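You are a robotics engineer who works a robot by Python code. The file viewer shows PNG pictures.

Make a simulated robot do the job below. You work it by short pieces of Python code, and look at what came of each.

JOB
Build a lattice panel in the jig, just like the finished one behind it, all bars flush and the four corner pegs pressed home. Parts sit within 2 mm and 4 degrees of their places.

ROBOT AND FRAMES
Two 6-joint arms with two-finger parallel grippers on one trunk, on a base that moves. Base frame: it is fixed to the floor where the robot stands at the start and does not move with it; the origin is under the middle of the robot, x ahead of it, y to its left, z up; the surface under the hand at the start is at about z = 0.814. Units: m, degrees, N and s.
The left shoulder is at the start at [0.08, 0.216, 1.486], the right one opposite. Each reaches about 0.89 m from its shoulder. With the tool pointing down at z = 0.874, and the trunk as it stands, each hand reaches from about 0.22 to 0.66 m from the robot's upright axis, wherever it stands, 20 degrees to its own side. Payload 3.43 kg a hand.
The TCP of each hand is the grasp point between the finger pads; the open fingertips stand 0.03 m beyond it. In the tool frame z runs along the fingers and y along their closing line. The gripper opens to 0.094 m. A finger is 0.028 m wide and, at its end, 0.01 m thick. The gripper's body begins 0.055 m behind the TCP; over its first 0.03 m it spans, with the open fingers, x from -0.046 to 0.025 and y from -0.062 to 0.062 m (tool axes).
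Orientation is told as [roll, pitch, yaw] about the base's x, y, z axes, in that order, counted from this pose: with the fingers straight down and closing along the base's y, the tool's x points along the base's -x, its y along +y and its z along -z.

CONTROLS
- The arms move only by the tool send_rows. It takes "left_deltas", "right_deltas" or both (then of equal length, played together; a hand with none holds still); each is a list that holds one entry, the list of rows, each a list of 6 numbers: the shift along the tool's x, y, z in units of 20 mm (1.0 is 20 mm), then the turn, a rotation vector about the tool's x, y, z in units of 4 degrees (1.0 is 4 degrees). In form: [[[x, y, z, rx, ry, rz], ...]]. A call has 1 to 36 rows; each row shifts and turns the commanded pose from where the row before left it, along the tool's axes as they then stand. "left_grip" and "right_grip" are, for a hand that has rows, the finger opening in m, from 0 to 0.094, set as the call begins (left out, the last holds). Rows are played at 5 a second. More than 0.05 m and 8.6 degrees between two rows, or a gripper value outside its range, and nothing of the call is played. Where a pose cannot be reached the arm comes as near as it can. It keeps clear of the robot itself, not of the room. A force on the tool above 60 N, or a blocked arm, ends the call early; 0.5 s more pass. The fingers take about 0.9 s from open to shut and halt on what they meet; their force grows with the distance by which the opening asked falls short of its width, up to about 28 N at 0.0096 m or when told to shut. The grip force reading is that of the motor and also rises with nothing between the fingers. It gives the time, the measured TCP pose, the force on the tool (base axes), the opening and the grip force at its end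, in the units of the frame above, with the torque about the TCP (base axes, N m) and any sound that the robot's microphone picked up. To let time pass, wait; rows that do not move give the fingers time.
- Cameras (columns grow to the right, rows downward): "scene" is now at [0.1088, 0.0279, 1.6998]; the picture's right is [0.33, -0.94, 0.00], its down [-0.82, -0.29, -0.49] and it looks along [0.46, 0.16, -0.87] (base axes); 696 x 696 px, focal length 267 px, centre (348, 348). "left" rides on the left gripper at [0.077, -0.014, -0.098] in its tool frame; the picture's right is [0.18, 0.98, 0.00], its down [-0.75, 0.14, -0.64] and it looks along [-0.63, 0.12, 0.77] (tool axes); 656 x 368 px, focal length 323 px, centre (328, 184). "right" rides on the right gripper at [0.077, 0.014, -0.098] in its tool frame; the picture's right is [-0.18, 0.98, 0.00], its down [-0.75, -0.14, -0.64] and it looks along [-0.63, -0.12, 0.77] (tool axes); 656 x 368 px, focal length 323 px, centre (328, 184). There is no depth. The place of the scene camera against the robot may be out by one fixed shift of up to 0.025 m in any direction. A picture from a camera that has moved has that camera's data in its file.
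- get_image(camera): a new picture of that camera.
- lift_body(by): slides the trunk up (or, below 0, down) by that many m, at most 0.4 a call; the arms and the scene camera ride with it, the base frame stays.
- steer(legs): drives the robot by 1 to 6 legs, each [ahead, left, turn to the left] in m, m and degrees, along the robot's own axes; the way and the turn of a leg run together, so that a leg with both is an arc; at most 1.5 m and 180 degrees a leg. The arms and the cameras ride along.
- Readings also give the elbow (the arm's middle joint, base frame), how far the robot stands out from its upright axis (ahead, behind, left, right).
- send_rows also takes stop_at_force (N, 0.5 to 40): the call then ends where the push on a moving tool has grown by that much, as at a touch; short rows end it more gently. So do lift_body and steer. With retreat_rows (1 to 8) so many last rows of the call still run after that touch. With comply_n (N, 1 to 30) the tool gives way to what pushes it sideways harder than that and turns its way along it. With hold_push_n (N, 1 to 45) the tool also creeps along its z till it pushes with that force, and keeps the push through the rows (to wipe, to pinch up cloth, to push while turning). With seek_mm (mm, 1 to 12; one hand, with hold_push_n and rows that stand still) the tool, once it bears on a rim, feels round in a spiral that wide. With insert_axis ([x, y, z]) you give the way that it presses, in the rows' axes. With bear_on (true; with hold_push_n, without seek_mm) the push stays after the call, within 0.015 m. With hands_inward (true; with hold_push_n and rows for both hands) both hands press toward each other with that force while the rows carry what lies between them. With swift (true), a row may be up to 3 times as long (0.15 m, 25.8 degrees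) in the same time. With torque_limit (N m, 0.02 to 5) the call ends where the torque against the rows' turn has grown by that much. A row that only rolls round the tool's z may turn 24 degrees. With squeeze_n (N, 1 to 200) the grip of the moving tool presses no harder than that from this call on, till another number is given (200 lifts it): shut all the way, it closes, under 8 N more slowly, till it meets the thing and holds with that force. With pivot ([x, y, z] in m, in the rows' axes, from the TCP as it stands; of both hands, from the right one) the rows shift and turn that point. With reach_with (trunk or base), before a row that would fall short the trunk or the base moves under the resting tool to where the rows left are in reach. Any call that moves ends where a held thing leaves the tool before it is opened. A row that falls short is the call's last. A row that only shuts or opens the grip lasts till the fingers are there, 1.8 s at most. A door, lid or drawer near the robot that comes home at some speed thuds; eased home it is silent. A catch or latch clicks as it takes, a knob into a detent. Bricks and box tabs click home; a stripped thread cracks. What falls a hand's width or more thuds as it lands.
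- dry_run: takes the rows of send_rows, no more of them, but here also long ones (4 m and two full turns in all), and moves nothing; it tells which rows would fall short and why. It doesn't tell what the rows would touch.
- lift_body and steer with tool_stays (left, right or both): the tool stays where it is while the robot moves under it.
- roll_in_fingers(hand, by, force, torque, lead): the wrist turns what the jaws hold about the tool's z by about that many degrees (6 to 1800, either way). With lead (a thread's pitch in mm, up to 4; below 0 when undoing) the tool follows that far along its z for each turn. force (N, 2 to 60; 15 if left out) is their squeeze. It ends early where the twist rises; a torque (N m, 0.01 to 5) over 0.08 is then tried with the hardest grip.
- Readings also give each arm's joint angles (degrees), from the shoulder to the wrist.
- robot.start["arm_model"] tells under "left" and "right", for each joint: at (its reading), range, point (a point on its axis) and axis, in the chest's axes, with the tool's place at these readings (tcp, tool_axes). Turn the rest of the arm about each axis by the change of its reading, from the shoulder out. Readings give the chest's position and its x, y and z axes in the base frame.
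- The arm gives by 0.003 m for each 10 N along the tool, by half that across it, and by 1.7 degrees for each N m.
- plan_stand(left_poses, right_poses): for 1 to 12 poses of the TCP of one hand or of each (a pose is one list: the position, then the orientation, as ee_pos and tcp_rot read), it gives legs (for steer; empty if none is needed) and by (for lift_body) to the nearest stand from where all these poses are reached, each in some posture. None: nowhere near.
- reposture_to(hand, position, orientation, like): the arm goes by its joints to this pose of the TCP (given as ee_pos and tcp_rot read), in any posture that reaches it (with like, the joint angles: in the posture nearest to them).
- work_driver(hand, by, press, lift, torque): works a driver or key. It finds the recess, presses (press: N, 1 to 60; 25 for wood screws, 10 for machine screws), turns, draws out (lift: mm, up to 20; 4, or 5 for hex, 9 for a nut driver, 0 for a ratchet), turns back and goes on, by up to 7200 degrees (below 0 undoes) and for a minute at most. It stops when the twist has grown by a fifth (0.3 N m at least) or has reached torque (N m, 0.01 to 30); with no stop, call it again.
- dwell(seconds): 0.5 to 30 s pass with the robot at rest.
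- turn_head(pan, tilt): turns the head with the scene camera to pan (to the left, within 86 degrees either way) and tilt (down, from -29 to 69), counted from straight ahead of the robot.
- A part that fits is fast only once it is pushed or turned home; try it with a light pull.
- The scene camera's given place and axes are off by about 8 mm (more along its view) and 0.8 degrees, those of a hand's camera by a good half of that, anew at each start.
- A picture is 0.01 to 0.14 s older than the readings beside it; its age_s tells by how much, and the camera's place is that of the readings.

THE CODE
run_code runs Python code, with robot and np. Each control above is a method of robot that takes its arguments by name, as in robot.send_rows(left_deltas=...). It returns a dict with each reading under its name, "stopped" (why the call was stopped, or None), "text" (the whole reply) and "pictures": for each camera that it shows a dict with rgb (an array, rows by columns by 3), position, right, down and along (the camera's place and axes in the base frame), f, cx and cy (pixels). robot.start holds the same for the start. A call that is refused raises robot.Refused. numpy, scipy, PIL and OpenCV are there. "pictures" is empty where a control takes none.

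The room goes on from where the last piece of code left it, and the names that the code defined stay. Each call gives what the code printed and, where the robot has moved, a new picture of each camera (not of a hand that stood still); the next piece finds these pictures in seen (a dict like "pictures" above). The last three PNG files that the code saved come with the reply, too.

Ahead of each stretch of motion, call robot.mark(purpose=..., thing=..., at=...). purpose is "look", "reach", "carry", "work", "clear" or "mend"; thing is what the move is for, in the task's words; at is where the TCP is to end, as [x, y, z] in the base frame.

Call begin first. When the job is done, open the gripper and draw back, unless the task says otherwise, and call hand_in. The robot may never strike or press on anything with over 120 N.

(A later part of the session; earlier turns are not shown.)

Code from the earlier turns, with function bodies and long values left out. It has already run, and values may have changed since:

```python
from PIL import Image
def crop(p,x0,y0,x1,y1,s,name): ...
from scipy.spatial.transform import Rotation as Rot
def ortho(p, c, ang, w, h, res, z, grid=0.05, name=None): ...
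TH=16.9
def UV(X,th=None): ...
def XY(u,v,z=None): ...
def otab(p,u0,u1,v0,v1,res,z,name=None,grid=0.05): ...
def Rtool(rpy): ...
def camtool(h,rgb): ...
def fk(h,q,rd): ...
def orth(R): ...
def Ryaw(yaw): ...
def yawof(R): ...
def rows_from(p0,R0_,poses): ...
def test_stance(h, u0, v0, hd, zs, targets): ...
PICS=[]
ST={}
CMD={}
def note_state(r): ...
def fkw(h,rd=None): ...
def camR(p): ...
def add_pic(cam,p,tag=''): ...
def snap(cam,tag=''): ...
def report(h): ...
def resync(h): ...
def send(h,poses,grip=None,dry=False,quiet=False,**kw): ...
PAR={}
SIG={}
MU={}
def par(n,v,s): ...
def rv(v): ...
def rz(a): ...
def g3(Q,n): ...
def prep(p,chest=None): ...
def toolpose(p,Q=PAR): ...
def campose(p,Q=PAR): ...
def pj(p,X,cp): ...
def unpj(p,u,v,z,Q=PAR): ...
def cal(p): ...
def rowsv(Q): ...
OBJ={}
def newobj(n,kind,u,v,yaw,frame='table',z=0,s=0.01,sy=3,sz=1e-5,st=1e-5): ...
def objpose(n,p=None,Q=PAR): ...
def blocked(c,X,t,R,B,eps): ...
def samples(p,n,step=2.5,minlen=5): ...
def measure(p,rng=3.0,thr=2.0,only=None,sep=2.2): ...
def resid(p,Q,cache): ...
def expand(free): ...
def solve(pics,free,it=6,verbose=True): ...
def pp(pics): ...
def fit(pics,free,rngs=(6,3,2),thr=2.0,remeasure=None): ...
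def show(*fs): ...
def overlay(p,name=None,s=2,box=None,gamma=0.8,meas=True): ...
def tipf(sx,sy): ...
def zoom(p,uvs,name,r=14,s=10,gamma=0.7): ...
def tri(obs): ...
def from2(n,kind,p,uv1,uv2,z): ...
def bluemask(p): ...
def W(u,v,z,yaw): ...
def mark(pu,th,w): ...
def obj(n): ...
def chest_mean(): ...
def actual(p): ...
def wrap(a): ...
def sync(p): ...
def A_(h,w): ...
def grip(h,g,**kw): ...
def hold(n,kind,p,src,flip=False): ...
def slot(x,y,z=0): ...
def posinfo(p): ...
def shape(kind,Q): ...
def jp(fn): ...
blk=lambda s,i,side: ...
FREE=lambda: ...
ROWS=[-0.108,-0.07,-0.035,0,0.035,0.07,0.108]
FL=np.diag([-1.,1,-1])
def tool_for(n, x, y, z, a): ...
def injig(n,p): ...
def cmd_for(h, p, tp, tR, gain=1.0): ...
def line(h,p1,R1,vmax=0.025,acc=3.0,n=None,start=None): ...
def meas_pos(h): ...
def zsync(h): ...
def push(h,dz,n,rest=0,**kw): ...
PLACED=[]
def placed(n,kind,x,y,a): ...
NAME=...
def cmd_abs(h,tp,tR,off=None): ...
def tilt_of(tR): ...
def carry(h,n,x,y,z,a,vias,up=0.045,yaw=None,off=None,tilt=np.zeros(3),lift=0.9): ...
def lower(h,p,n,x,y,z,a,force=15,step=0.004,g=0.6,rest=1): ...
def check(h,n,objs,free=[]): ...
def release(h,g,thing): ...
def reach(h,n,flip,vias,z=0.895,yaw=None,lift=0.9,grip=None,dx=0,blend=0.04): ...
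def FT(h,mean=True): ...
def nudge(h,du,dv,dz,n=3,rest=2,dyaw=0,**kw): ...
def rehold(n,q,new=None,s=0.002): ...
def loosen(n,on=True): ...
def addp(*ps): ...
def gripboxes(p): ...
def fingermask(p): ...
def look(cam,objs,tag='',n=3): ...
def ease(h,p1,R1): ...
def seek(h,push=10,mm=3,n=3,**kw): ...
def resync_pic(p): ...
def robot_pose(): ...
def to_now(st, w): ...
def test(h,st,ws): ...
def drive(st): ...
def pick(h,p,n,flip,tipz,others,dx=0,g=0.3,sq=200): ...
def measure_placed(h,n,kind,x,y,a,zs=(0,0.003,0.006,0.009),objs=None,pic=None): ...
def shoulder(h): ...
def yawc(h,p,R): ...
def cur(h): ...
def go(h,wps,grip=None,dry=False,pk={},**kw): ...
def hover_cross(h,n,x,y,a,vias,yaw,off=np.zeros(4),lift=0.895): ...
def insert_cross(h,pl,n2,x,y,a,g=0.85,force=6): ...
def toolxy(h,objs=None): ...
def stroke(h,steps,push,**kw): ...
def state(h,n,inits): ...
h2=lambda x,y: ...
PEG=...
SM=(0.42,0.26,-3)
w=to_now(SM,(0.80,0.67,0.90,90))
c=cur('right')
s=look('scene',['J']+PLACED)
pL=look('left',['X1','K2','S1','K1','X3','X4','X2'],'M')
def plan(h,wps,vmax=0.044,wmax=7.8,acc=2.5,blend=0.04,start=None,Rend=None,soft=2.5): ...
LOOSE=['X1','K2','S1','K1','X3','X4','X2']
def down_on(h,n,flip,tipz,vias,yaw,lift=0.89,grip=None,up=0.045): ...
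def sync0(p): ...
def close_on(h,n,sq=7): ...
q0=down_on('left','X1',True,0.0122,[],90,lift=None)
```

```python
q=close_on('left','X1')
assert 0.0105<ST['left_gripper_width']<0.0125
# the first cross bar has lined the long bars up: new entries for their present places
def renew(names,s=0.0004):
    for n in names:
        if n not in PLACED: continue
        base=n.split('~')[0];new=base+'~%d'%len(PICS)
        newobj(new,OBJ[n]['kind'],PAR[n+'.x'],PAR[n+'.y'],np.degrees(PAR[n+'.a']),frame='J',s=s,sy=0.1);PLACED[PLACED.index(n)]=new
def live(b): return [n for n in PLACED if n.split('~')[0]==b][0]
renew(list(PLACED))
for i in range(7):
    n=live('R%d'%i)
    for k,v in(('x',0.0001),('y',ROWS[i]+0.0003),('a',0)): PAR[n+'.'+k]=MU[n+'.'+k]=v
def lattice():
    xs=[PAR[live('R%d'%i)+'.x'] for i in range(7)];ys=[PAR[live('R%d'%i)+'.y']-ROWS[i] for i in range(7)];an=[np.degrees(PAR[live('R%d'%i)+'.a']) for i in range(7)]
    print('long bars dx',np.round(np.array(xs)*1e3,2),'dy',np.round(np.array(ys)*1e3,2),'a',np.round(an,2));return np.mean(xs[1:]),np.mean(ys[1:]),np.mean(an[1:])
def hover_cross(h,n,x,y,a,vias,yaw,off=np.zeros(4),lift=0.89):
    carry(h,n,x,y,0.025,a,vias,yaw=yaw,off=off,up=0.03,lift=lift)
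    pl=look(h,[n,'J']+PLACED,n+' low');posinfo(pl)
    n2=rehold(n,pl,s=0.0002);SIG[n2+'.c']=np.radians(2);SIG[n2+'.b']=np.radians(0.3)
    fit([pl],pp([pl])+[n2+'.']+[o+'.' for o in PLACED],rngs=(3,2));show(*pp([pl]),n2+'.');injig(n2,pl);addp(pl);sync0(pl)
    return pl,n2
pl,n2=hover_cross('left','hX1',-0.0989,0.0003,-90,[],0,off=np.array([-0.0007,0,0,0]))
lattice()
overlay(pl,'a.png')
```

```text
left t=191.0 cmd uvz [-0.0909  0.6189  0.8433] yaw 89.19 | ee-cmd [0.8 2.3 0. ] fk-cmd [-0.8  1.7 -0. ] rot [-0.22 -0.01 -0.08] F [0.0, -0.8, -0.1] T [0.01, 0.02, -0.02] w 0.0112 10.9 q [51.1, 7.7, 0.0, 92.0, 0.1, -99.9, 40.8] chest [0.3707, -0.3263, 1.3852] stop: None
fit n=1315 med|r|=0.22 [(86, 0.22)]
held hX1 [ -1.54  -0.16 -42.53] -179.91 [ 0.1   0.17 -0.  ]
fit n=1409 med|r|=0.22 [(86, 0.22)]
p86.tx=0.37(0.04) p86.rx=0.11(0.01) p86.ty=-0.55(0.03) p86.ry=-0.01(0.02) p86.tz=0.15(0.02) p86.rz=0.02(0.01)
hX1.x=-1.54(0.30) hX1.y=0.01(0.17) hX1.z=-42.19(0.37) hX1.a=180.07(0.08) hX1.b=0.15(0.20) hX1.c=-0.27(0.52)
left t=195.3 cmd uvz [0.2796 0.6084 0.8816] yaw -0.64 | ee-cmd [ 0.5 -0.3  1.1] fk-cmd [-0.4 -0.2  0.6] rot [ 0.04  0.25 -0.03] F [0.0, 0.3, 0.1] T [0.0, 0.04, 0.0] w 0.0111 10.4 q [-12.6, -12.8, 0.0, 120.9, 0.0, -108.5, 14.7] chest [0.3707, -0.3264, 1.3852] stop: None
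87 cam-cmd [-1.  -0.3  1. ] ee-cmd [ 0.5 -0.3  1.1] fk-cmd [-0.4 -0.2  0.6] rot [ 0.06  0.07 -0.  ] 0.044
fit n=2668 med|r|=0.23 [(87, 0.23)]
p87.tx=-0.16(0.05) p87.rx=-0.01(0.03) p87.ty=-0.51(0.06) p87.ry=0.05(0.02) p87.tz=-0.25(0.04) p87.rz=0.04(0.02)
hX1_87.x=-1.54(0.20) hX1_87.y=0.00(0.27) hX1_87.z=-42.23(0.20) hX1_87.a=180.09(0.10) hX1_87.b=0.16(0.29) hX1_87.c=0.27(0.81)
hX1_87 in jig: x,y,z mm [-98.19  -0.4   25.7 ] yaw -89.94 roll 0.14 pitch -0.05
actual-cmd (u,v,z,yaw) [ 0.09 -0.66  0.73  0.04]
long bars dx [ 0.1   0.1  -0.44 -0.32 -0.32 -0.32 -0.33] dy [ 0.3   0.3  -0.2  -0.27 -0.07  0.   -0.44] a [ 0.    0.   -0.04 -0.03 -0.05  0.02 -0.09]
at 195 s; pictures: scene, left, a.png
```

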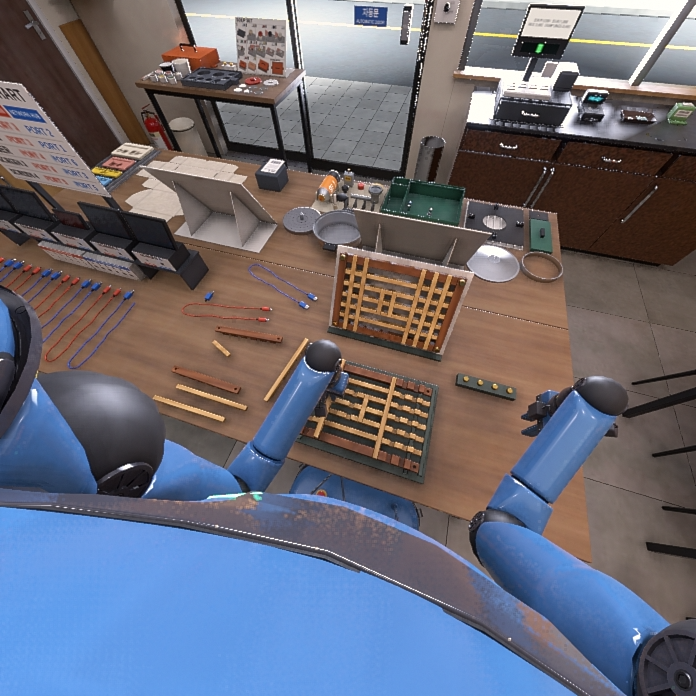

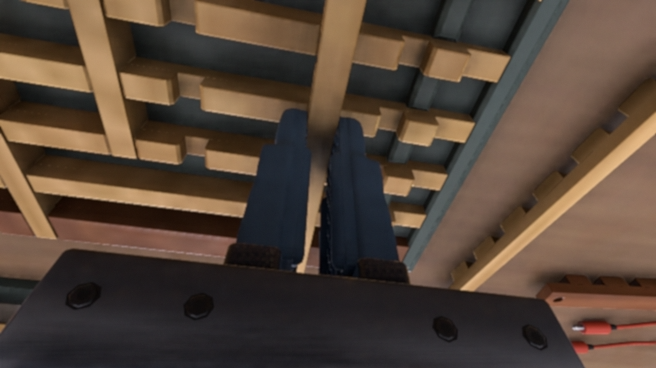

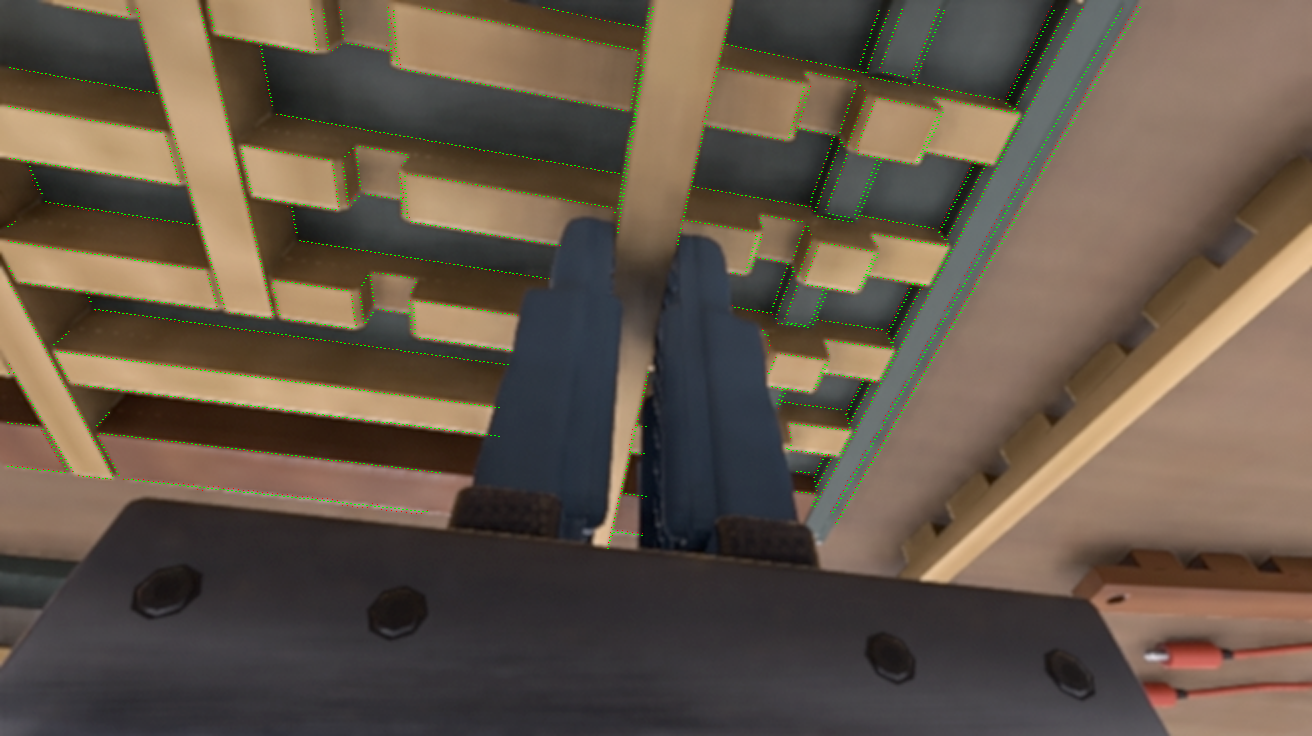

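```python
import inspect
q,n3=insert_cross('left',pl,n2,-0.0993,-0.0002,-90,g=0.8)
```

```text
left t=196.8 cmd uvz [0.2786 0.6085 0.8639] yaw -0.69 | ee-cmd [ 0.  -0.9  1.5] fk-cmd [-0.1  0.2  0.7] rot [0.14 0.21 0.02] F [-0.4, 0.2, 0.5] T [0.03, 0.02, -0.03] w 0.0111 10.1 q [-12.3, -13.3, 0.0, 118.1, 0.0, -105.1, 14.4] chest [0.3704, -0.3266, 1.3852] stop: None
F,T [-0.31 -0.32  0.5 ] [-0.01  0.03 -0.03]
88 cam-cmd [0.2 0.4 1.6] ee-cmd [ 0.  -0.9  1.5] fk-cmd [-0.1  0.2  0.7] rot [ 0.27  0.19 -0.05] 0.021
fit n=2701 med|r|=0.20 [(88, 0.2)]
p88.tx=-0.24(0.02) p88.rx=0.02(0.02) p88.ty=-0.16(0.02) p88.ry=-0.08(0.02) p88.tz=-0.27(0.02) p88.rz=0.15(0.01)
hX1_87_88.x=-1.54(0.50) hX1_87_88.y=0.00(0.29) hX1_87_88.z=-42.27(0.45) hX1_87_88.a=180.07(0.13) hX1_87_88.b=0.11(0.83) hX1_87_88.c=0.47(0.85)
hX1_87_88 in jig: x,y,z mm [-99.48   0.14   8.04] yaw -89.95 roll 0.33 pitch -0.09
tips at 20.3
at 197 s; pictures: scene, left
```

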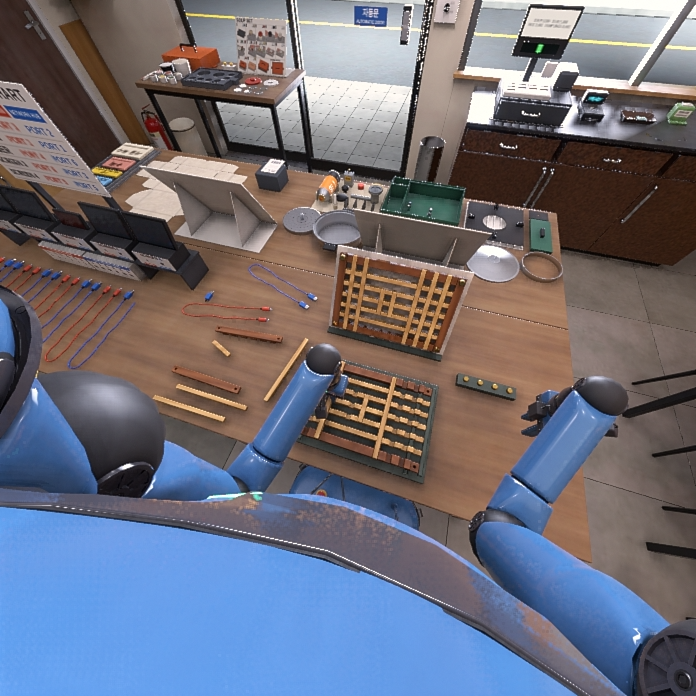

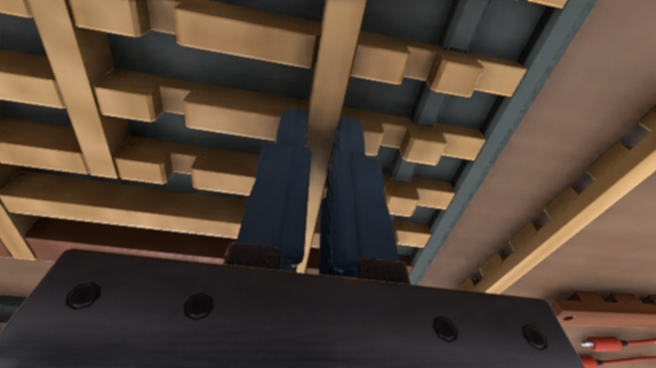

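```python
release('left',0.024,'cross bar')
placed('C1','cross' if 'cross' in NAME else OBJ[n2]['kind'],-0.0993,0.0,-90);loosen('C1',True)
q=look('left',['J']+PLACED,'rel C1');fit([q],pp([q])+['C1.'],rngs=(5,3,2));show('C1.');print(OBJ[n2]['kind'],OBJ['C1']['kind'])
Image.fromarray(q['rgb']).resize((1312,736),Image.LANCZOS).save('a.png')
```

```text
fit n=2680 med|r|=0.21 [(89, 0.21)]
C1.x=-99.60(0.45) C1.y=-0.00(0.60) C1.z=0.22(1.06) C1.a=-90.02(0.08) C1.b=0.27(1.00) C1.c=-0.32(1.29)
cross cross
at 198 s; pictures: scene, left, a.png
```

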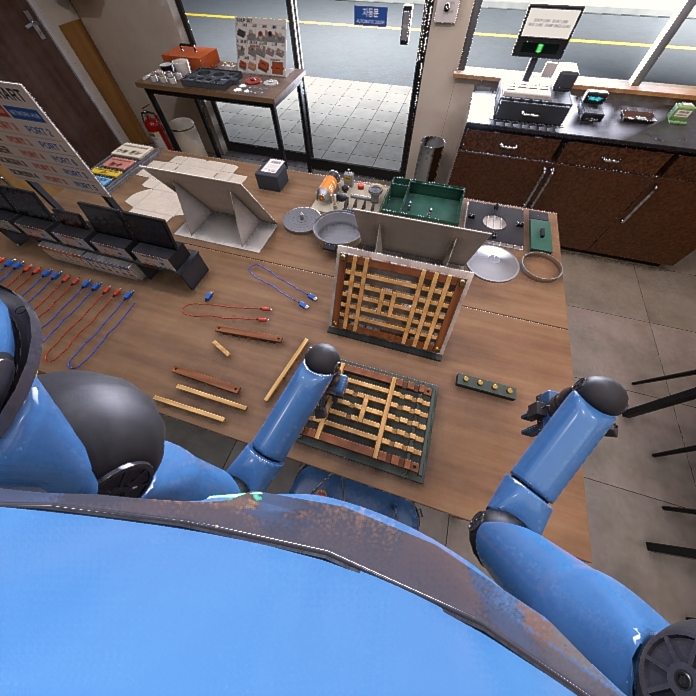

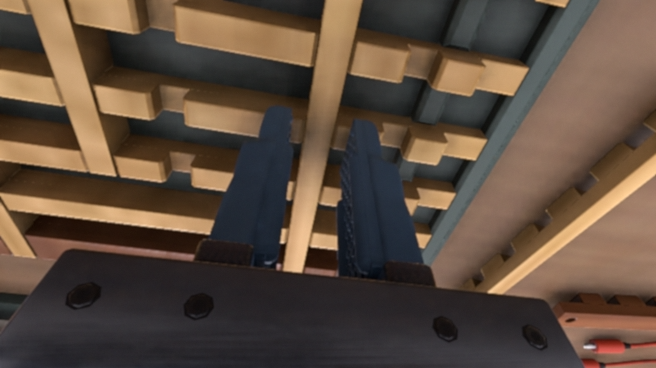

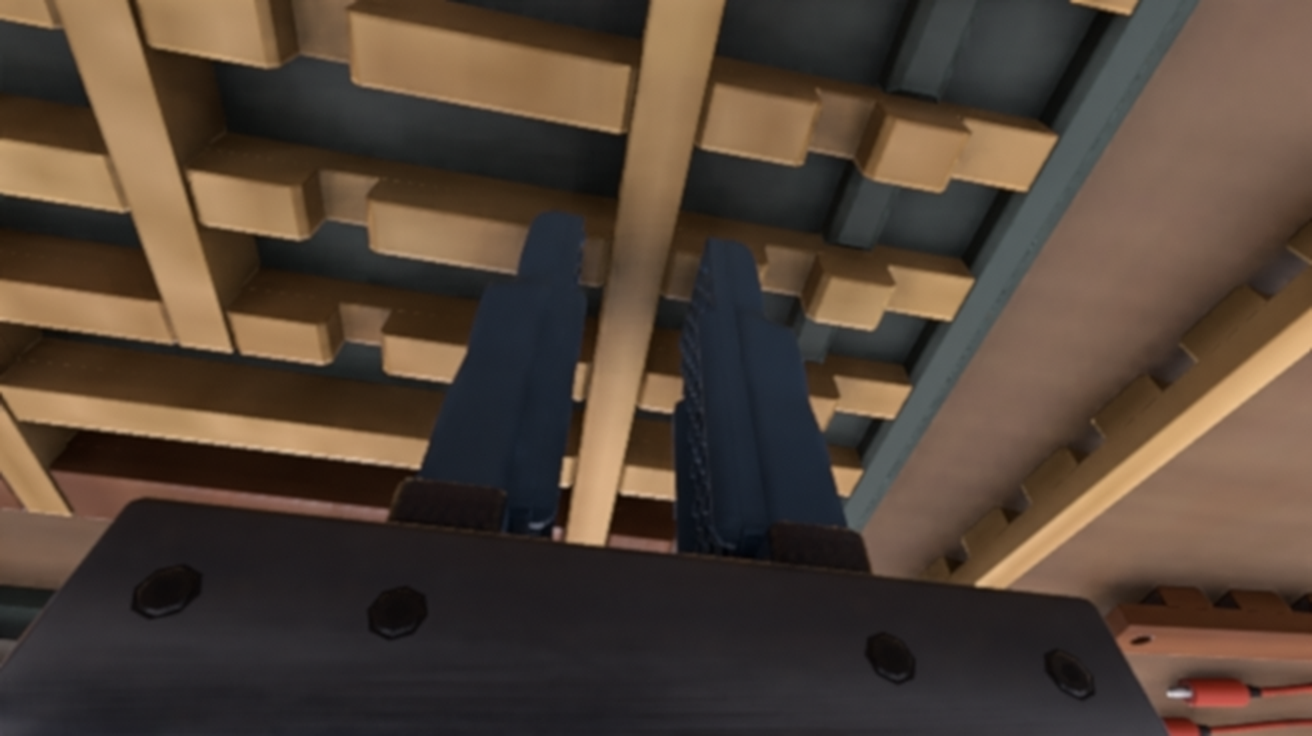

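```python
loosen('C1',False)
print([ (n,np.round(obj(n)[0],4),round(obj(n)[1],2)) for n in LOOSE])
q0=down_on('left','X3',True,0.0122,[],90)
```

```text
[('K2', array([-0.1185,  0.5583,  0.8011]), np.float64(-1.62)), ('S1', array([-0.1272,  0.6699,  0.8011]), np.float64(-22.45)), ('K1', array([-0.0667,  0.747 ,  0.8011]), np.float64(5.07)), ('X3', array([-0.071 ,  0.5119,  0.8011]), np.float64(-0.53)), ('X4', array([-0.1166,  0.4622,  0.8011]), np.float64(0.11)), ('X2', array([0.1124, 0.6656, 0.8011]), np.float64(79.92))]
19 rows left hand would fall short: row 9, 10, 11 (row 9: the arm would meet the robot's body; short by 0.024 m and 6.0 degrees; another posture of the arm reaches the last pose; with reach_with the robot looks for a place from which the rows are in reach)
Traceback (most recent call last):
  File "code80", line 3, in <module>
    q0=down_on('left','X3',True,0.0122,[],90)
  File "code75", line 25, in down_on
    go(h,([(c[0],c[1],lift,c[3])] if lift else [])+vias+[(w[0],w[1],w[2]+up,w[3]),w],pk=dict(blend=0.035),grip=grip)
    ~~^^^^^^^^^^^^^^^^^^^^^^^^^^^^^^^^^^^^^^^^^^^^^^^^^^^^^^^^^^^^^^^^^^^^^^^^^^^^^^^^^^^^^^^^^^^^^^^^^^^^^^^^^^^^^^
  File "code63", line 15, in go
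    if not dry: raise RuntimeError('short')
                ^^^^^^^^^^^^^^^^^^^^^^^^^^^
RuntimeError: short
at 198 s; pictures: scene
```

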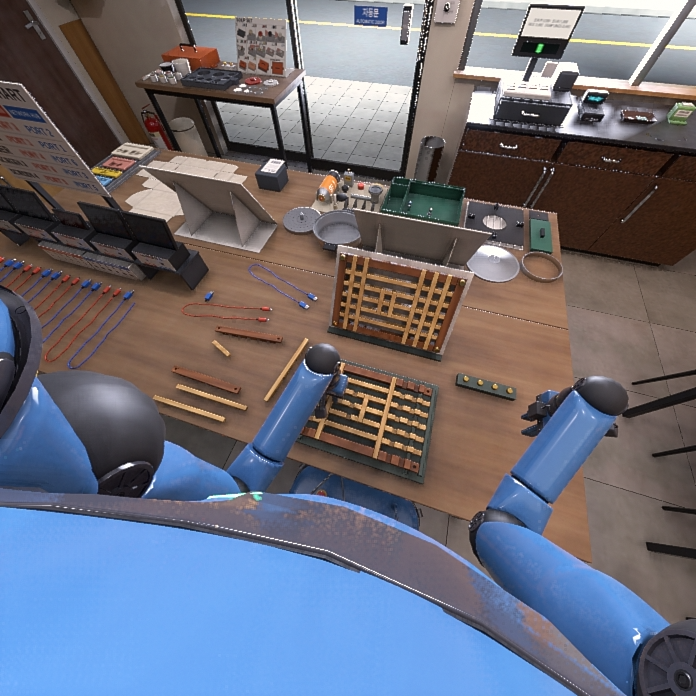

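```python
c=cur('left');t=obj('X3')[0]
for via in [[(0.08,0.62,0.895,50)],[(0.08,0.60,0.895,50)],[(0.10,0.65,0.895,45)]]:
    go('left',[(c[0],c[1],0.89,c[3])]+via+[(t[0],t[1],0.888,90),(t[0],t[1],0.843,90)],dry=True,pk=dict(blend=0.035))
```

```text
19 rows every row is in reach
19 rows every row is in reach
19 rows every row is in reach
at 198 s; pictures: scene
```

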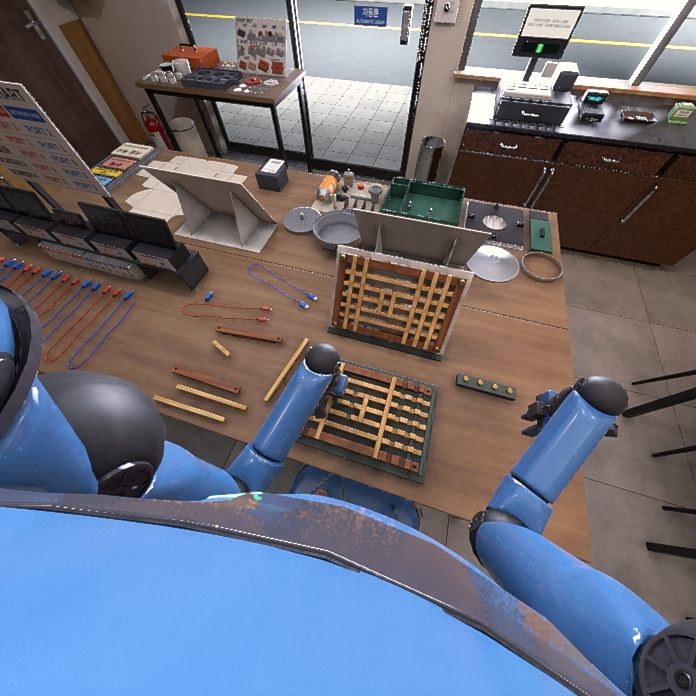

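```python
q0=down_on('left','X3',True,0.0122,[(0.08,0.605,0.895,50)],90)
```

```text
left t=201.8 cmd uvz [-0.071   0.5119  0.8433] yaw 89.47 | ee-cmd [ 0.1 -0.8 -0.2] fk-cmd [-0.6  0.4 -0.6] rot [ 0.11 -0.03 -0.14] F [-0.4, 0.0, -0.2] T [-0.02, 0.01, 0.0] w 0.0243 0.0 q [62.8, -5.1, 0.0, 106.5, 0.0, -101.3, 29.3] chest [0.3706, -0.3266, 1.3852] stop: None
90 cam-cmd [ 0.1  1.  -1.4] ee-cmd [ 0.1 -0.8 -0.2] fk-cmd [-0.6  0.4 -0.6] rot [ 0.19  0.02 -0.19] 0.019
fit n=610 med|r|=0.25 [(90, 0.25)]
p90.tx=-0.15(0.07) p90.rx=-0.02(0.02) p90.ty=-0.18(0.03) p90.ry=-0.00(0.03) p90.tz=0.22(0.06) p90.rz=0.06(0.02)
actual-cmd (u,v,z,yaw) [-0.44 -0.37 -0.37 -0.13]
bar in tool before closing [ -0.57  -0.36 -41.83] depth 8.2
at 202 s; pictures: scene, left
```

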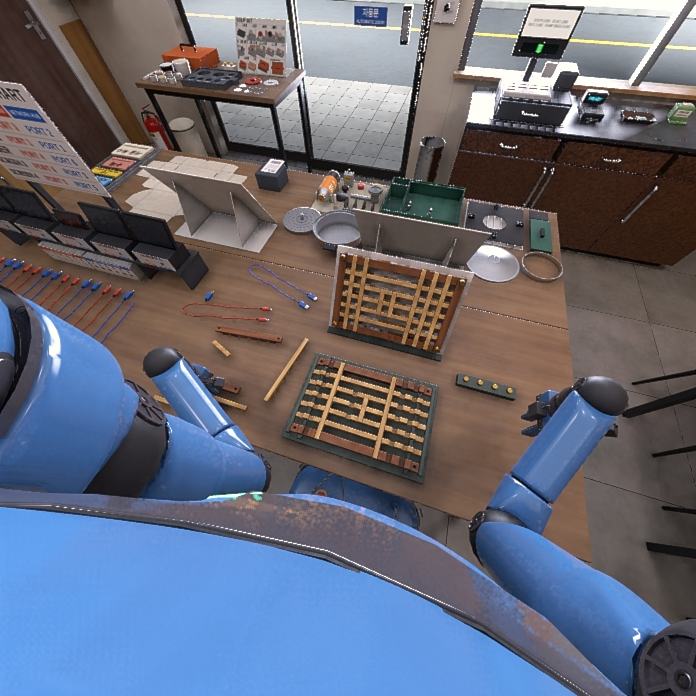

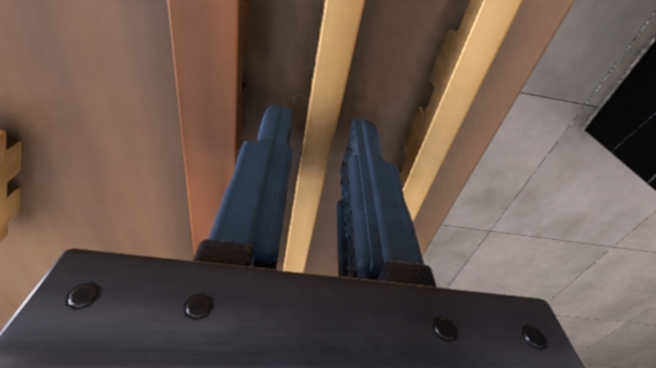

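```python
q=close_on('left','X3')
pl,n2=hover_cross('left','hX3',-0.1343,-0.0002,-90,[(0.08,0.605,0.895,45)],0,off=np.array([0.0001,-0.0006,0.0007,0]));lattice()
```

```text
left t=203.1 cmd uvz [-0.071   0.5119  0.8433] yaw 89.47 | ee-cmd [ 0.6 -0.6 -0.5] fk-cmd [-0.3  0.3 -1.2] rot [ 0.03  0.09 -0.12] F [-0.4, 0.1, 0.1] T [-0.02, 0.02, -0.02] w 0.0116 7.2 q [62.7, -5.1, 0.0, 106.4, -0.1, -101.3, 29.4] chest [0.3707, -0.3263, 1.3852] stop: None
fit n=596 med|r|=0.23 [(91, 0.23)]
held hX3 [ -0.35   0.17 -41.71] -179.9 [ 0.11 -0.18  0.  ]
fit n=687 med|r|=0.22 [(91, 0.22)]
p91.tx=0.01(0.07) p91.rx=-0.02(0.02) p91.ty=0.27(0.03) p91.ry=-0.00(0.03) p91.tz=0.56(0.06) p91.rz=0.05(0.02)
hX3.x=-0.35(0.30) hX3.y=0.01(0.17) hX3.z=-41.49(0.37) hX3.a=180.04(0.08) hX3.b=-0.19(0.20) hX3.c=-0.17(0.53)
left t=207.4 cmd uvz [0.2433 0.6074 0.8802] yaw -0.61 | ee-cmd [0.3 0.4 1.7] fk-cmd [-1.4  0.4  0.6] rot [-0.07 -0.24  0.21] F [0.1, -0.1, -1.0] T [0.01, -0.04, -0.01] w 0.0116 7.5 q [-4.7, -14.8, 0.0, 122.3, 0.1, -107.1, 7.1] chest [0.3706, -0.3264, 1.3852] stop: None
92 cam-cmd [-1.4  0.3  2.4] ee-cmd [0.3 0.4 1.7] fk-cmd [-1.4  0.4  0.6] rot [-0.08 -0.31  0.15] 0.031
fit n=2207 med|r|=0.20 [(92, 0.2)]
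p92.tx=-0.34(0.06) p92.rx=0.01(0.03) p92.ty=-0.20(0.07) p92.ry=0.02(0.02) p92.tz=-0.22(0.06) p92.rz=0.07(0.02)
hX3_92.x=-0.35(0.20) hX3_92.y=0.01(0.27) hX3_92.z=-41.51(0.20) hX3_92.a=180.07(0.10) hX3_92.b=-0.18(0.29) hX3_92.c=0.12(0.81)
hX3_92 in jig: x,y,z mm [-135.28   -0.38   25.24] yaw -89.75 roll 0.25 pitch 0.29
actual-cmd (u,v,z,yaw) [-0.99 -0.98  0.95  0.22]
long bars dx [ 0.1   0.1  -0.76 -0.73 -0.68 -0.58  0.42] dy [ 0.3   0.3  -0.2  -0.11 -0.08  0.08 -0.71] a [ 0.    0.   -0.11 -0.09 -0.02 -0.04  0.01]
at 207 s; pictures: scene, left
```

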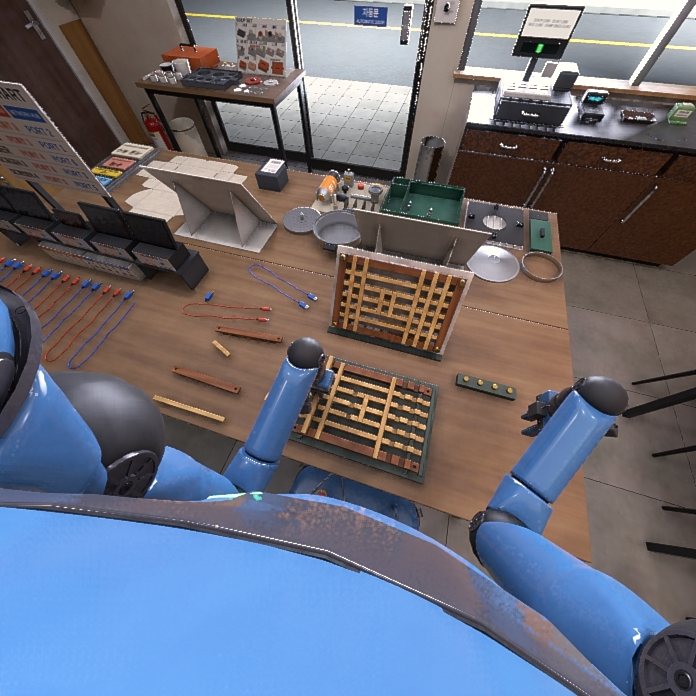

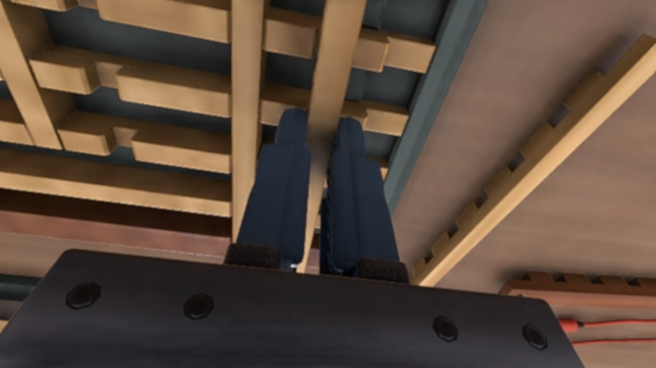

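```python
show(live('C1')+'.');print(PLACED)
q,n3=insert_cross('left',pl,n2,-0.13465,-0.0001,-90.05,g=0.8)
print([round(PAR[live('R%d'%i)+'.x']*1e3,2) for i in range(7)])
```

```text
C1.x=-99.90(0.07) C1.y=-0.00(0.60) C1.a=-90.01(0.08)
['R0~87', 'R1~87', 'R2~87', 'R3~87', 'R4~87', 'R5~87', 'R6~87', 'C3~87', 'C4~87', 'C1']
left t=208.9 cmd uvz [0.2439 0.6078 0.8637] yaw -0.85 | ee-cmd [0.4 1.1 0.4] fk-cmd [-0.2  0.7 -0.1] rot [ 0.08  0.13 -0.07] F [-0.3, 0.3, 1.4] T [0.01, -0.01, 0.01] w 0.0116 7.2 q [-5.0, -14.6, 0.0, 119.0, -0.2, -104.6, 6.8] chest [0.3703, -0.3266, 1.3852] stop: None
F,T [-0.37 -0.2   1.4 ] [0.01 0.01 0.01]
93 cam-cmd [-0.6  0.8 -0. ] ee-cmd [0.4 1.1 0.4] fk-cmd [-0.2  0.7 -0.1] rot [ 0.13  0.11 -0.01] 0.041
fit n=2191 med|r|=0.20 [(93, 0.2)]
p93.tx=-0.19(0.02) p93.rx=-0.02(0.02) p93.ty=-0.55(0.02) p93.ry=-0.02(0.02) p93.tz=0.06(0.04) p93.rz=0.00(0.01)
hX3_92_93.x=-0.35(0.50) hX3_92_93.y=0.04(0.29) hX3_92_93.z=-41.33(0.45) hX3_92_93.a=180.12(0.13) hX3_92_93.b=-0.27(0.82) hX3_92_93.c=0.07(0.86)
hX3_92_93 in jig: x,y,z mm [-135.09    0.19    8.07] yaw -90.16 roll -0.18 pitch -0.40
tips at 19.4
[np.float64(0.1), np.float64(0.1), np.float64(-0.76), np.float64(-0.73), np.float64(-0.68), np.float64(-0.58), np.float64(0.42)]
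at 209 s; pictures: scene, left
```

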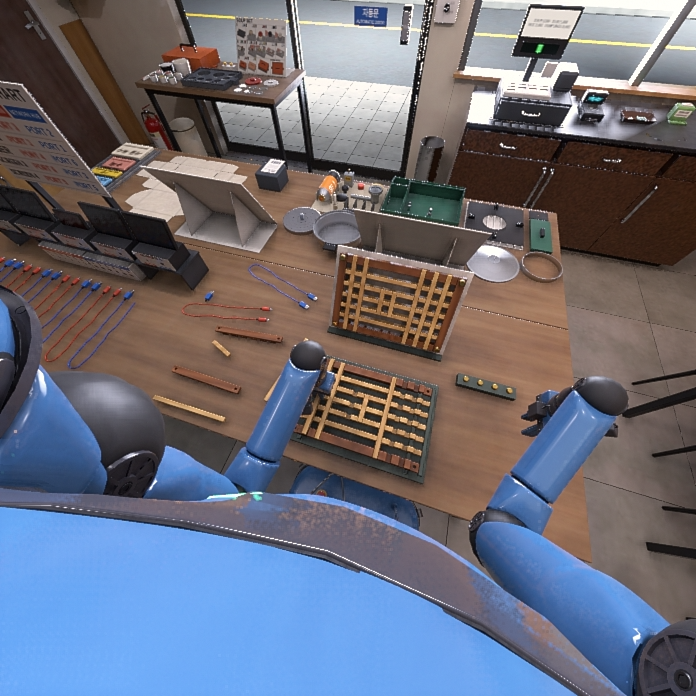

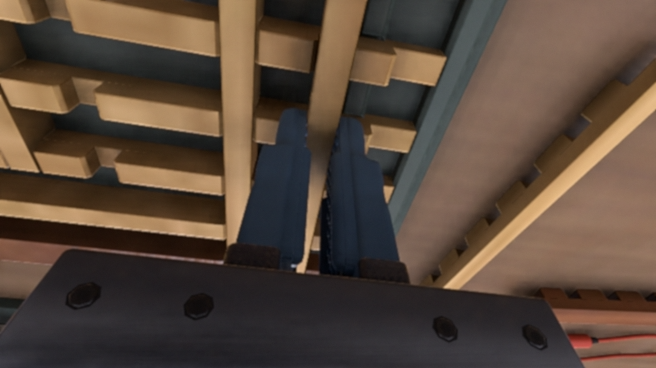

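```python
def rel_check(name,kind,x,op=0.024,thing='cross bar',y=0.0,a=-90,h='left'):
    release(h,op,thing)
    placed(name,kind,x,y,a);loosen(name,True)
    q=look(h,['J']+PLACED,'rel '+name);fit([q],pp([q])+[name+'.'],rngs=(5,3,2));show(name+'.')
    Image.fromarray(q['rgb']).resize((1312,736),Image.LANCZOS).save('a.png');return q
q=rel_check('C0','cross',-0.1347)
```

```text
fit n=2230 med|r|=0.25 [(94, 0.25)]
C0.x=-135.08(0.11) C0.y=0.28(0.54) C0.z=1.35(1.01) C0.a=-89.93(0.11) C0.b=-0.08(0.85) C0.c=4.10(0.34)
at 210 s; pictures: scene, left, a.png
```

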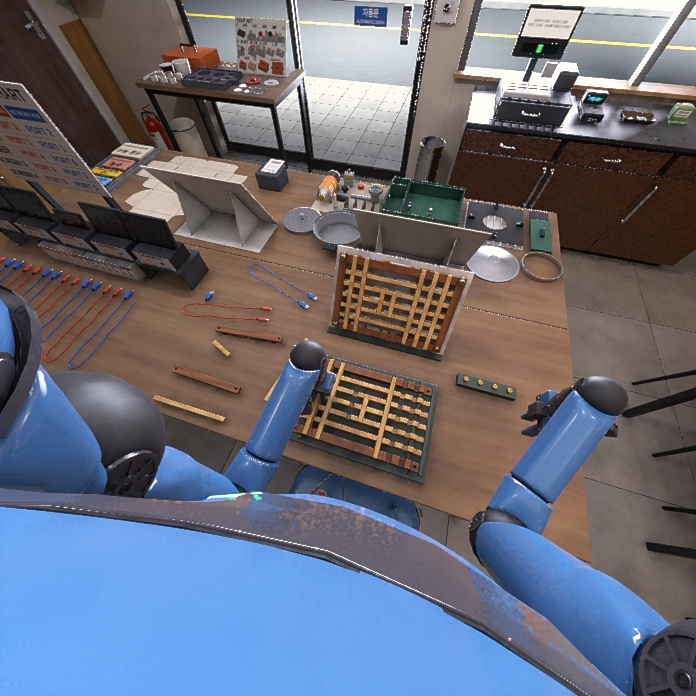

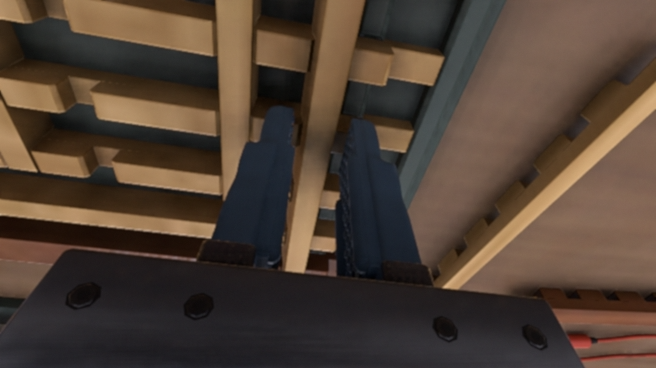

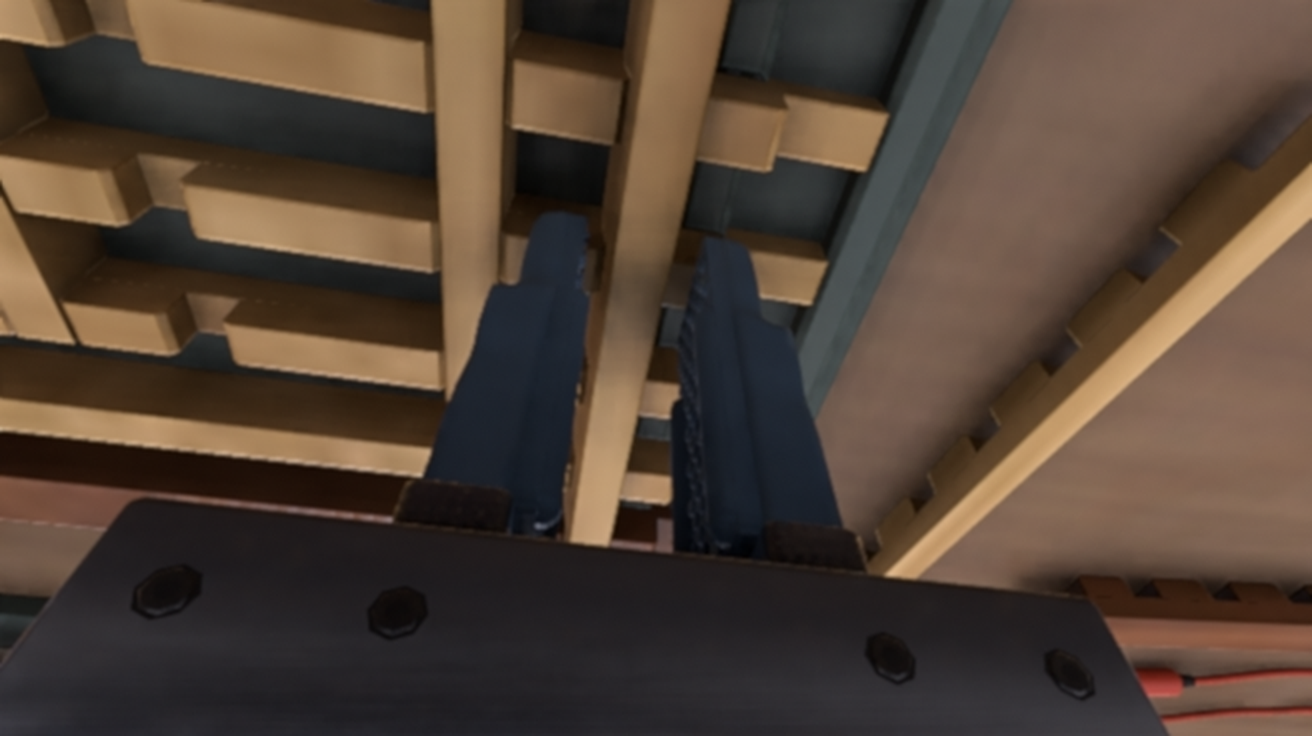

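```python
q=state('left','C0',[(-0.1347,0.0,0),(-0.1347,0.004,8),(-0.1347,0.007,15),(-0.1347,0.007,20),(-0.1347,0.007,-10),(-0.1337,0.007,10),(-0.1327,0.007,20)])
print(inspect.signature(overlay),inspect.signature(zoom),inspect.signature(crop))
```

```text
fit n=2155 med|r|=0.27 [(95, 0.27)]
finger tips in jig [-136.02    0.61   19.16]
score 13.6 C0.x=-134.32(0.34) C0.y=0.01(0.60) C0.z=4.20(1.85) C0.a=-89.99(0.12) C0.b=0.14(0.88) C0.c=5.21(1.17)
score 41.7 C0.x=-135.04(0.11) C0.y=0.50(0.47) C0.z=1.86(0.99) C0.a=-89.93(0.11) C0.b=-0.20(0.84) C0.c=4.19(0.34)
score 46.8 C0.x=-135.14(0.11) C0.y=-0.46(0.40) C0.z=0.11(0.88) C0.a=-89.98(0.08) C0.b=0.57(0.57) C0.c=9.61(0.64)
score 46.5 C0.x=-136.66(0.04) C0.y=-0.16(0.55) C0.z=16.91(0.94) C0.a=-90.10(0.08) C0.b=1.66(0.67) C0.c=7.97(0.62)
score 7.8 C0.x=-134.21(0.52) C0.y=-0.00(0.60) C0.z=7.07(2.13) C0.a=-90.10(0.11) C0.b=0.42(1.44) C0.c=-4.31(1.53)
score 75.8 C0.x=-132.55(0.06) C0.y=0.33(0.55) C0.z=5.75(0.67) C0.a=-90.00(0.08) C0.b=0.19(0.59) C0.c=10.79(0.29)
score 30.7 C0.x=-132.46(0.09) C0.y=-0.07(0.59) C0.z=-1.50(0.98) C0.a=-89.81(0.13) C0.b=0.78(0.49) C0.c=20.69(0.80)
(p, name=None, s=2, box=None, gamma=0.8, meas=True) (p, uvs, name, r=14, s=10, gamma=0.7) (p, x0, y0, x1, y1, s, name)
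at 210 s; pictures: none, as the robot has not moved
```

```python
c=cur('left');mark('mend','cross bar',(c[0]+0.004,c[1],c[2]))
nudge('left',0,0,0.011,n=2,rest=0)
grip('left',0.0,quiet=True)
r=stroke('left',[(0,0,0),(1,0,0),(1,0,0),(1,0,0),(1,0,0),(0,0,0)],3)
q=state('left','C0',[(-0.1347,0.0,0),(-0.1327,0.006,11)])
Image.fromarray(q['rgb']).resize((1312,736),Image.LANCZOS).save('a.png')
```

```text
left t=210.5 cmd uvz [0.2439 0.6078 0.8747] yaw -0.85 | ee-cmd [-1.4  0.4 -2.4] fk-cmd [-1.4  0.1 -1.8] rot [ 0.07  0.14 -0.07] F [0.1, -0.3, -0.8] T [0.01, 0.01, 0.02] w 0.0237 0.0 q [-5.1, -14.6, 0.0, 120.7, -0.2, -106.3, 6.9] chest [0.3706, -0.3264, 1.3852] stop: None
F uvz [ 0.3  0.  -0.8] T [-0.01  0.01  0.02]

dt 1.5 .8]
stops so far: 1
left t=213.7 cmd uvz [0.2479 0.6078 0.8747] yaw -0.85 | ee-cmd [ 0.4  1.1 -7. ] fk-cmd [-1.3  0.5 -8.4] rot [ 0.06  0.24 -0.07] F [0.9, 0.3, 0.4] T [0.0, 0.04, 0.03] w 0.0001 0.1 q [-5.9, -14.6, 0.0, 119.5, -0.2, -105.2, 7.7] chest [0.3706, -0.3264, 1.3852] stop: None
F,T [-0.03  0.95  0.4 ] [-0.04  0.01  0.03]
fit n=2404 med|r|=0.25 [(96, 0.25)]
finger tips in jig [-131.23    0.15   21.85]
score 33.0 C0.x=-135.04(0.14) C0.y=-0.00(0.60) C0.z=-0.37(1.18) C0.a=-90.02(0.13) C0.b=-0.12(1.21) C0.c=-0.20(0.43)
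score 8.9 C0.x=-133.16(0.53) C0.y=0.00(0.60) C0.z=20.25(1.24) C0.a=-89.98(0.14) C0.b=-1.05(1.13) C0.c=1.91(1.43)
at 214 s; pictures: scene, left, a.png
```

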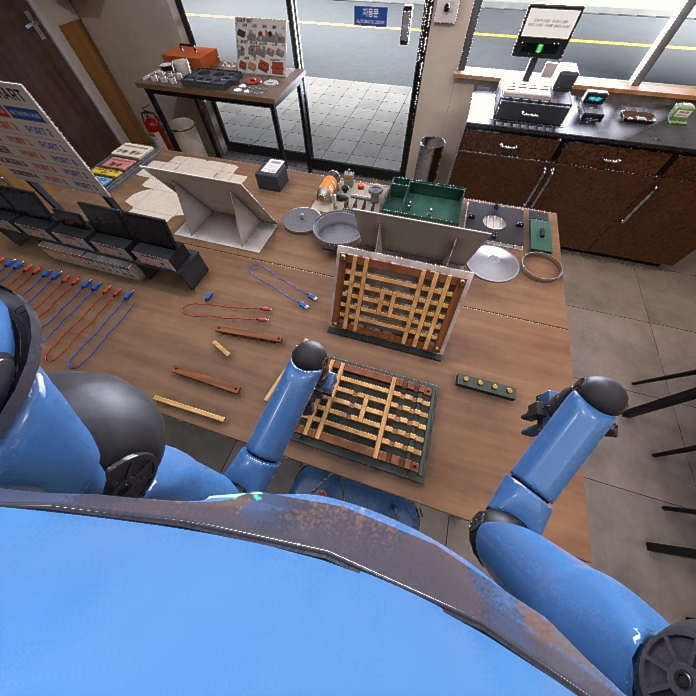

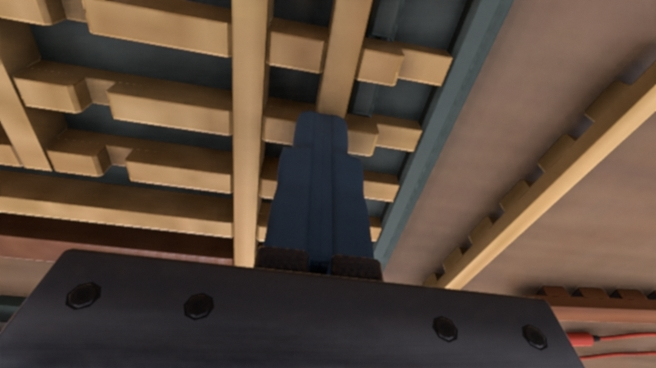

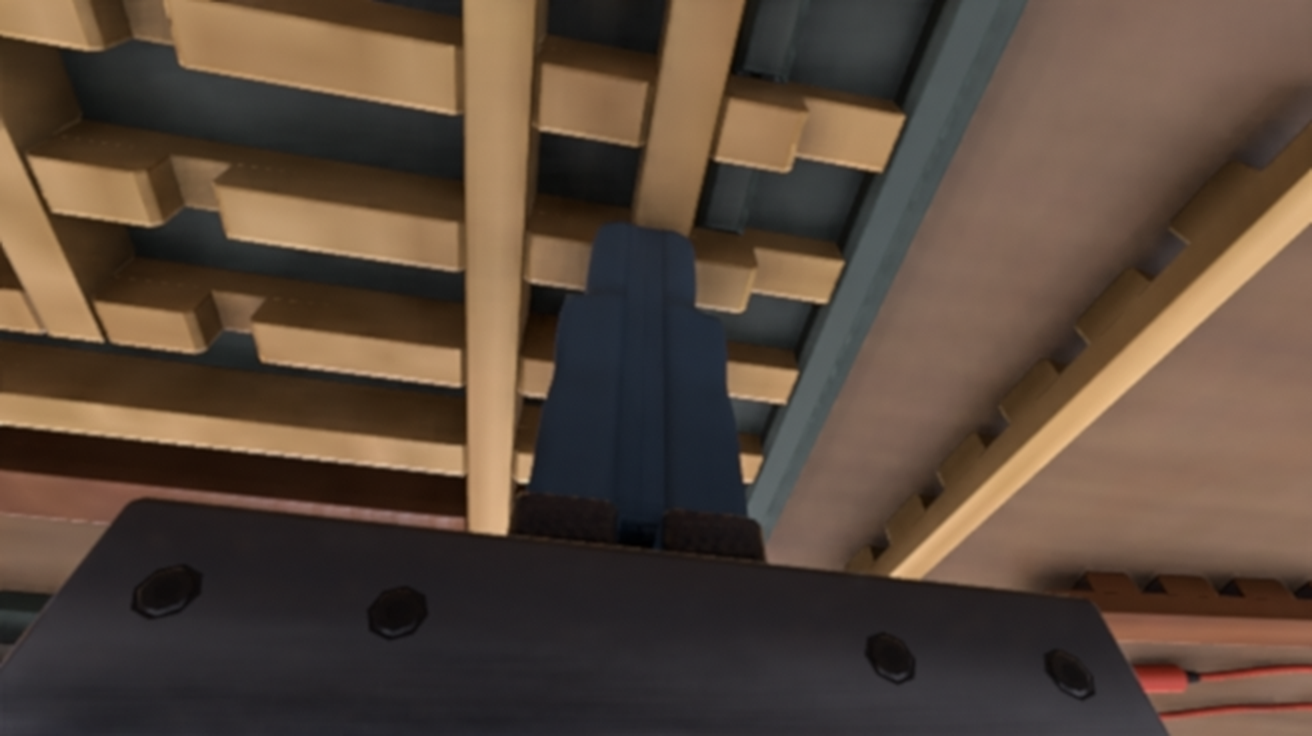

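```python
loosen('C0',False)
JP,JR=objpose('J')
for i in (87,88,89,92,93,94,95,96):
    p=[a for a in PICS if a['id']==i][0] if isinstance(PICS,list) else PICS[i]
    tp,tR=toolpose(p);print(i,np.round(JR.T@(tp-JP)*1e3,2),np.round(tilt_of(tR),4))
```

```text
87 [-98.1    1.3   67.92] [ 0.0011  0.0041 -0.    ]
88 [-99.38   1.83  50.3 ] [ 0.0013  0.0039 -0.    ]
89 [-99.92   2.72  49.72] [-0.0061 -0.0003  0.    ]
92 [-135.38   -0.38   66.74] [ 0.     -0.0086 -0.    ]
93 [-134.87    0.63   49.4 ] [ 0.0035  0.0034 -0.    ]
94 [-135.93    0.67   49.14] [ 0.0016  0.0021 -0.    ]
95 [-135.95    0.66   49.16] [ 0.0016  0.0022 -0.    ]
96 [-131.14    0.24   51.85] [ 0.002   0.0034 -0.    ]
at 214 s; pictures: none, as the robot has not moved
```

```python
def P_(i): return [a for a in PICS if a['id']==i][0] if isinstance(PICS,list) else PICS[i]
for i in (87,88,89,92,93,94,95,96):
    p=P_(i);posinfo(p)
print(P_(93).keys())
```

```text
87 cam-cmd [-1.  -0.3  1. ] ee-cmd [ 0.5 -0.3  1.1] fk-cmd [-0.4 -0.2  0.6] rot [ 0.06  0.07 -0.  ] 0.044
88 cam-cmd [0.2 0.4 1.6] ee-cmd [ 0.  -0.9  1.5] fk-cmd [-0.1  0.2  0.7] rot [ 0.27  0.19 -0.05] 0.021
89 cam-cmd [0.4 1.2 0.5] ee-cmd [1.  1.4 1.3] fk-cmd [1.1 1.4 0.6] rot [-0.21 -0.09  0.08] 0.051
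92 cam-cmd [-1.4  0.3  2.4] ee-cmd [0.3 0.4 1.7] fk-cmd [-1.4  0.4  0.6] rot [-0.08 -0.31  0.15] 0.031
93 cam-cmd [-0.6  0.8 -0. ] ee-cmd [0.4 1.1 0.4] fk-cmd [-0.2  0.7 -0.1] rot [ 0.13  0.11 -0.01] 0.041
94 cam-cmd [-0.8  1.3 -0. ] ee-cmd [0.2 1.6 0.4] fk-cmd [-1.   1.3 -0. ] rot [0.1  0.07 0.03] 0.038
95 cam-cmd [-0.8  1.3 -0. ] ee-cmd [0.2 1.6 0.4] fk-cmd [-1.   1.3 -0. ] rot [0.1  0.07 0.03] 0.038
96 cam-cmd [-0.7  0.5  0.6] ee-cmd [0.4 1.1 0.9] fk-cmd [-1.3  0.5 -0.6] rot [ 0.05  0.12 -0.09] 0.023
dict_keys(['position', 'right', 'down', 'along', 'f', 'cx', 'cy', 'age_s', 'rgb', 'cam', 'st', 'tag', 'cmd', 'id', 'R', 'p', 'g', 'objs', 'pts', 'meas', 'mask'])
at 214 s; pictures: none, as the robot has not moved
```

```python
q0=down_on('left','X4',True,0.0130,[(0.06,0.595,0.895,50)],90,grip=0.024)
```

```text
left t=217.7 cmd uvz [-0.1166  0.4622  0.8441] yaw 90.11 | ee-cmd [ 0.1  0.8 -0.1] fk-cmd [-0.6  0.4  0.5] rot [ 0.11 -0.01 -0.19] F [0.0, 0.6, 0.5] T [-0.01, 0.01, 0.01] w 0.0242 0.0 q [73.8, -1.8, 0.0, 103.4, 0.0, -101.5, 18.9] chest [0.3706, -0.3264, 1.3852] stop: None
97 cam-cmd [-0.6  1.1  0.3] ee-cmd [ 0.1  0.8 -0.1] fk-cmd [-0.6  0.4  0.5] rot [ 0.1  -0.   -0.24] 0.041
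fit n=462 med|r|=0.23 [(97, 0.23)]
p97.tx=0.78(0.10) p97.rx=0.00(0.03) p97.ty=-0.26(0.05) p97.ry=-0.00(0.03) p97.tz=0.66(0.09) p97.rz=0.01(0.02)
actual-cmd (u,v,z,yaw) [ 0.03 -0.4   0.98 -0.24]
bar in tool before closing [ -0.05  -0.38 -43.98] depth 6.0
at 218 s; pictures: scene, left
```

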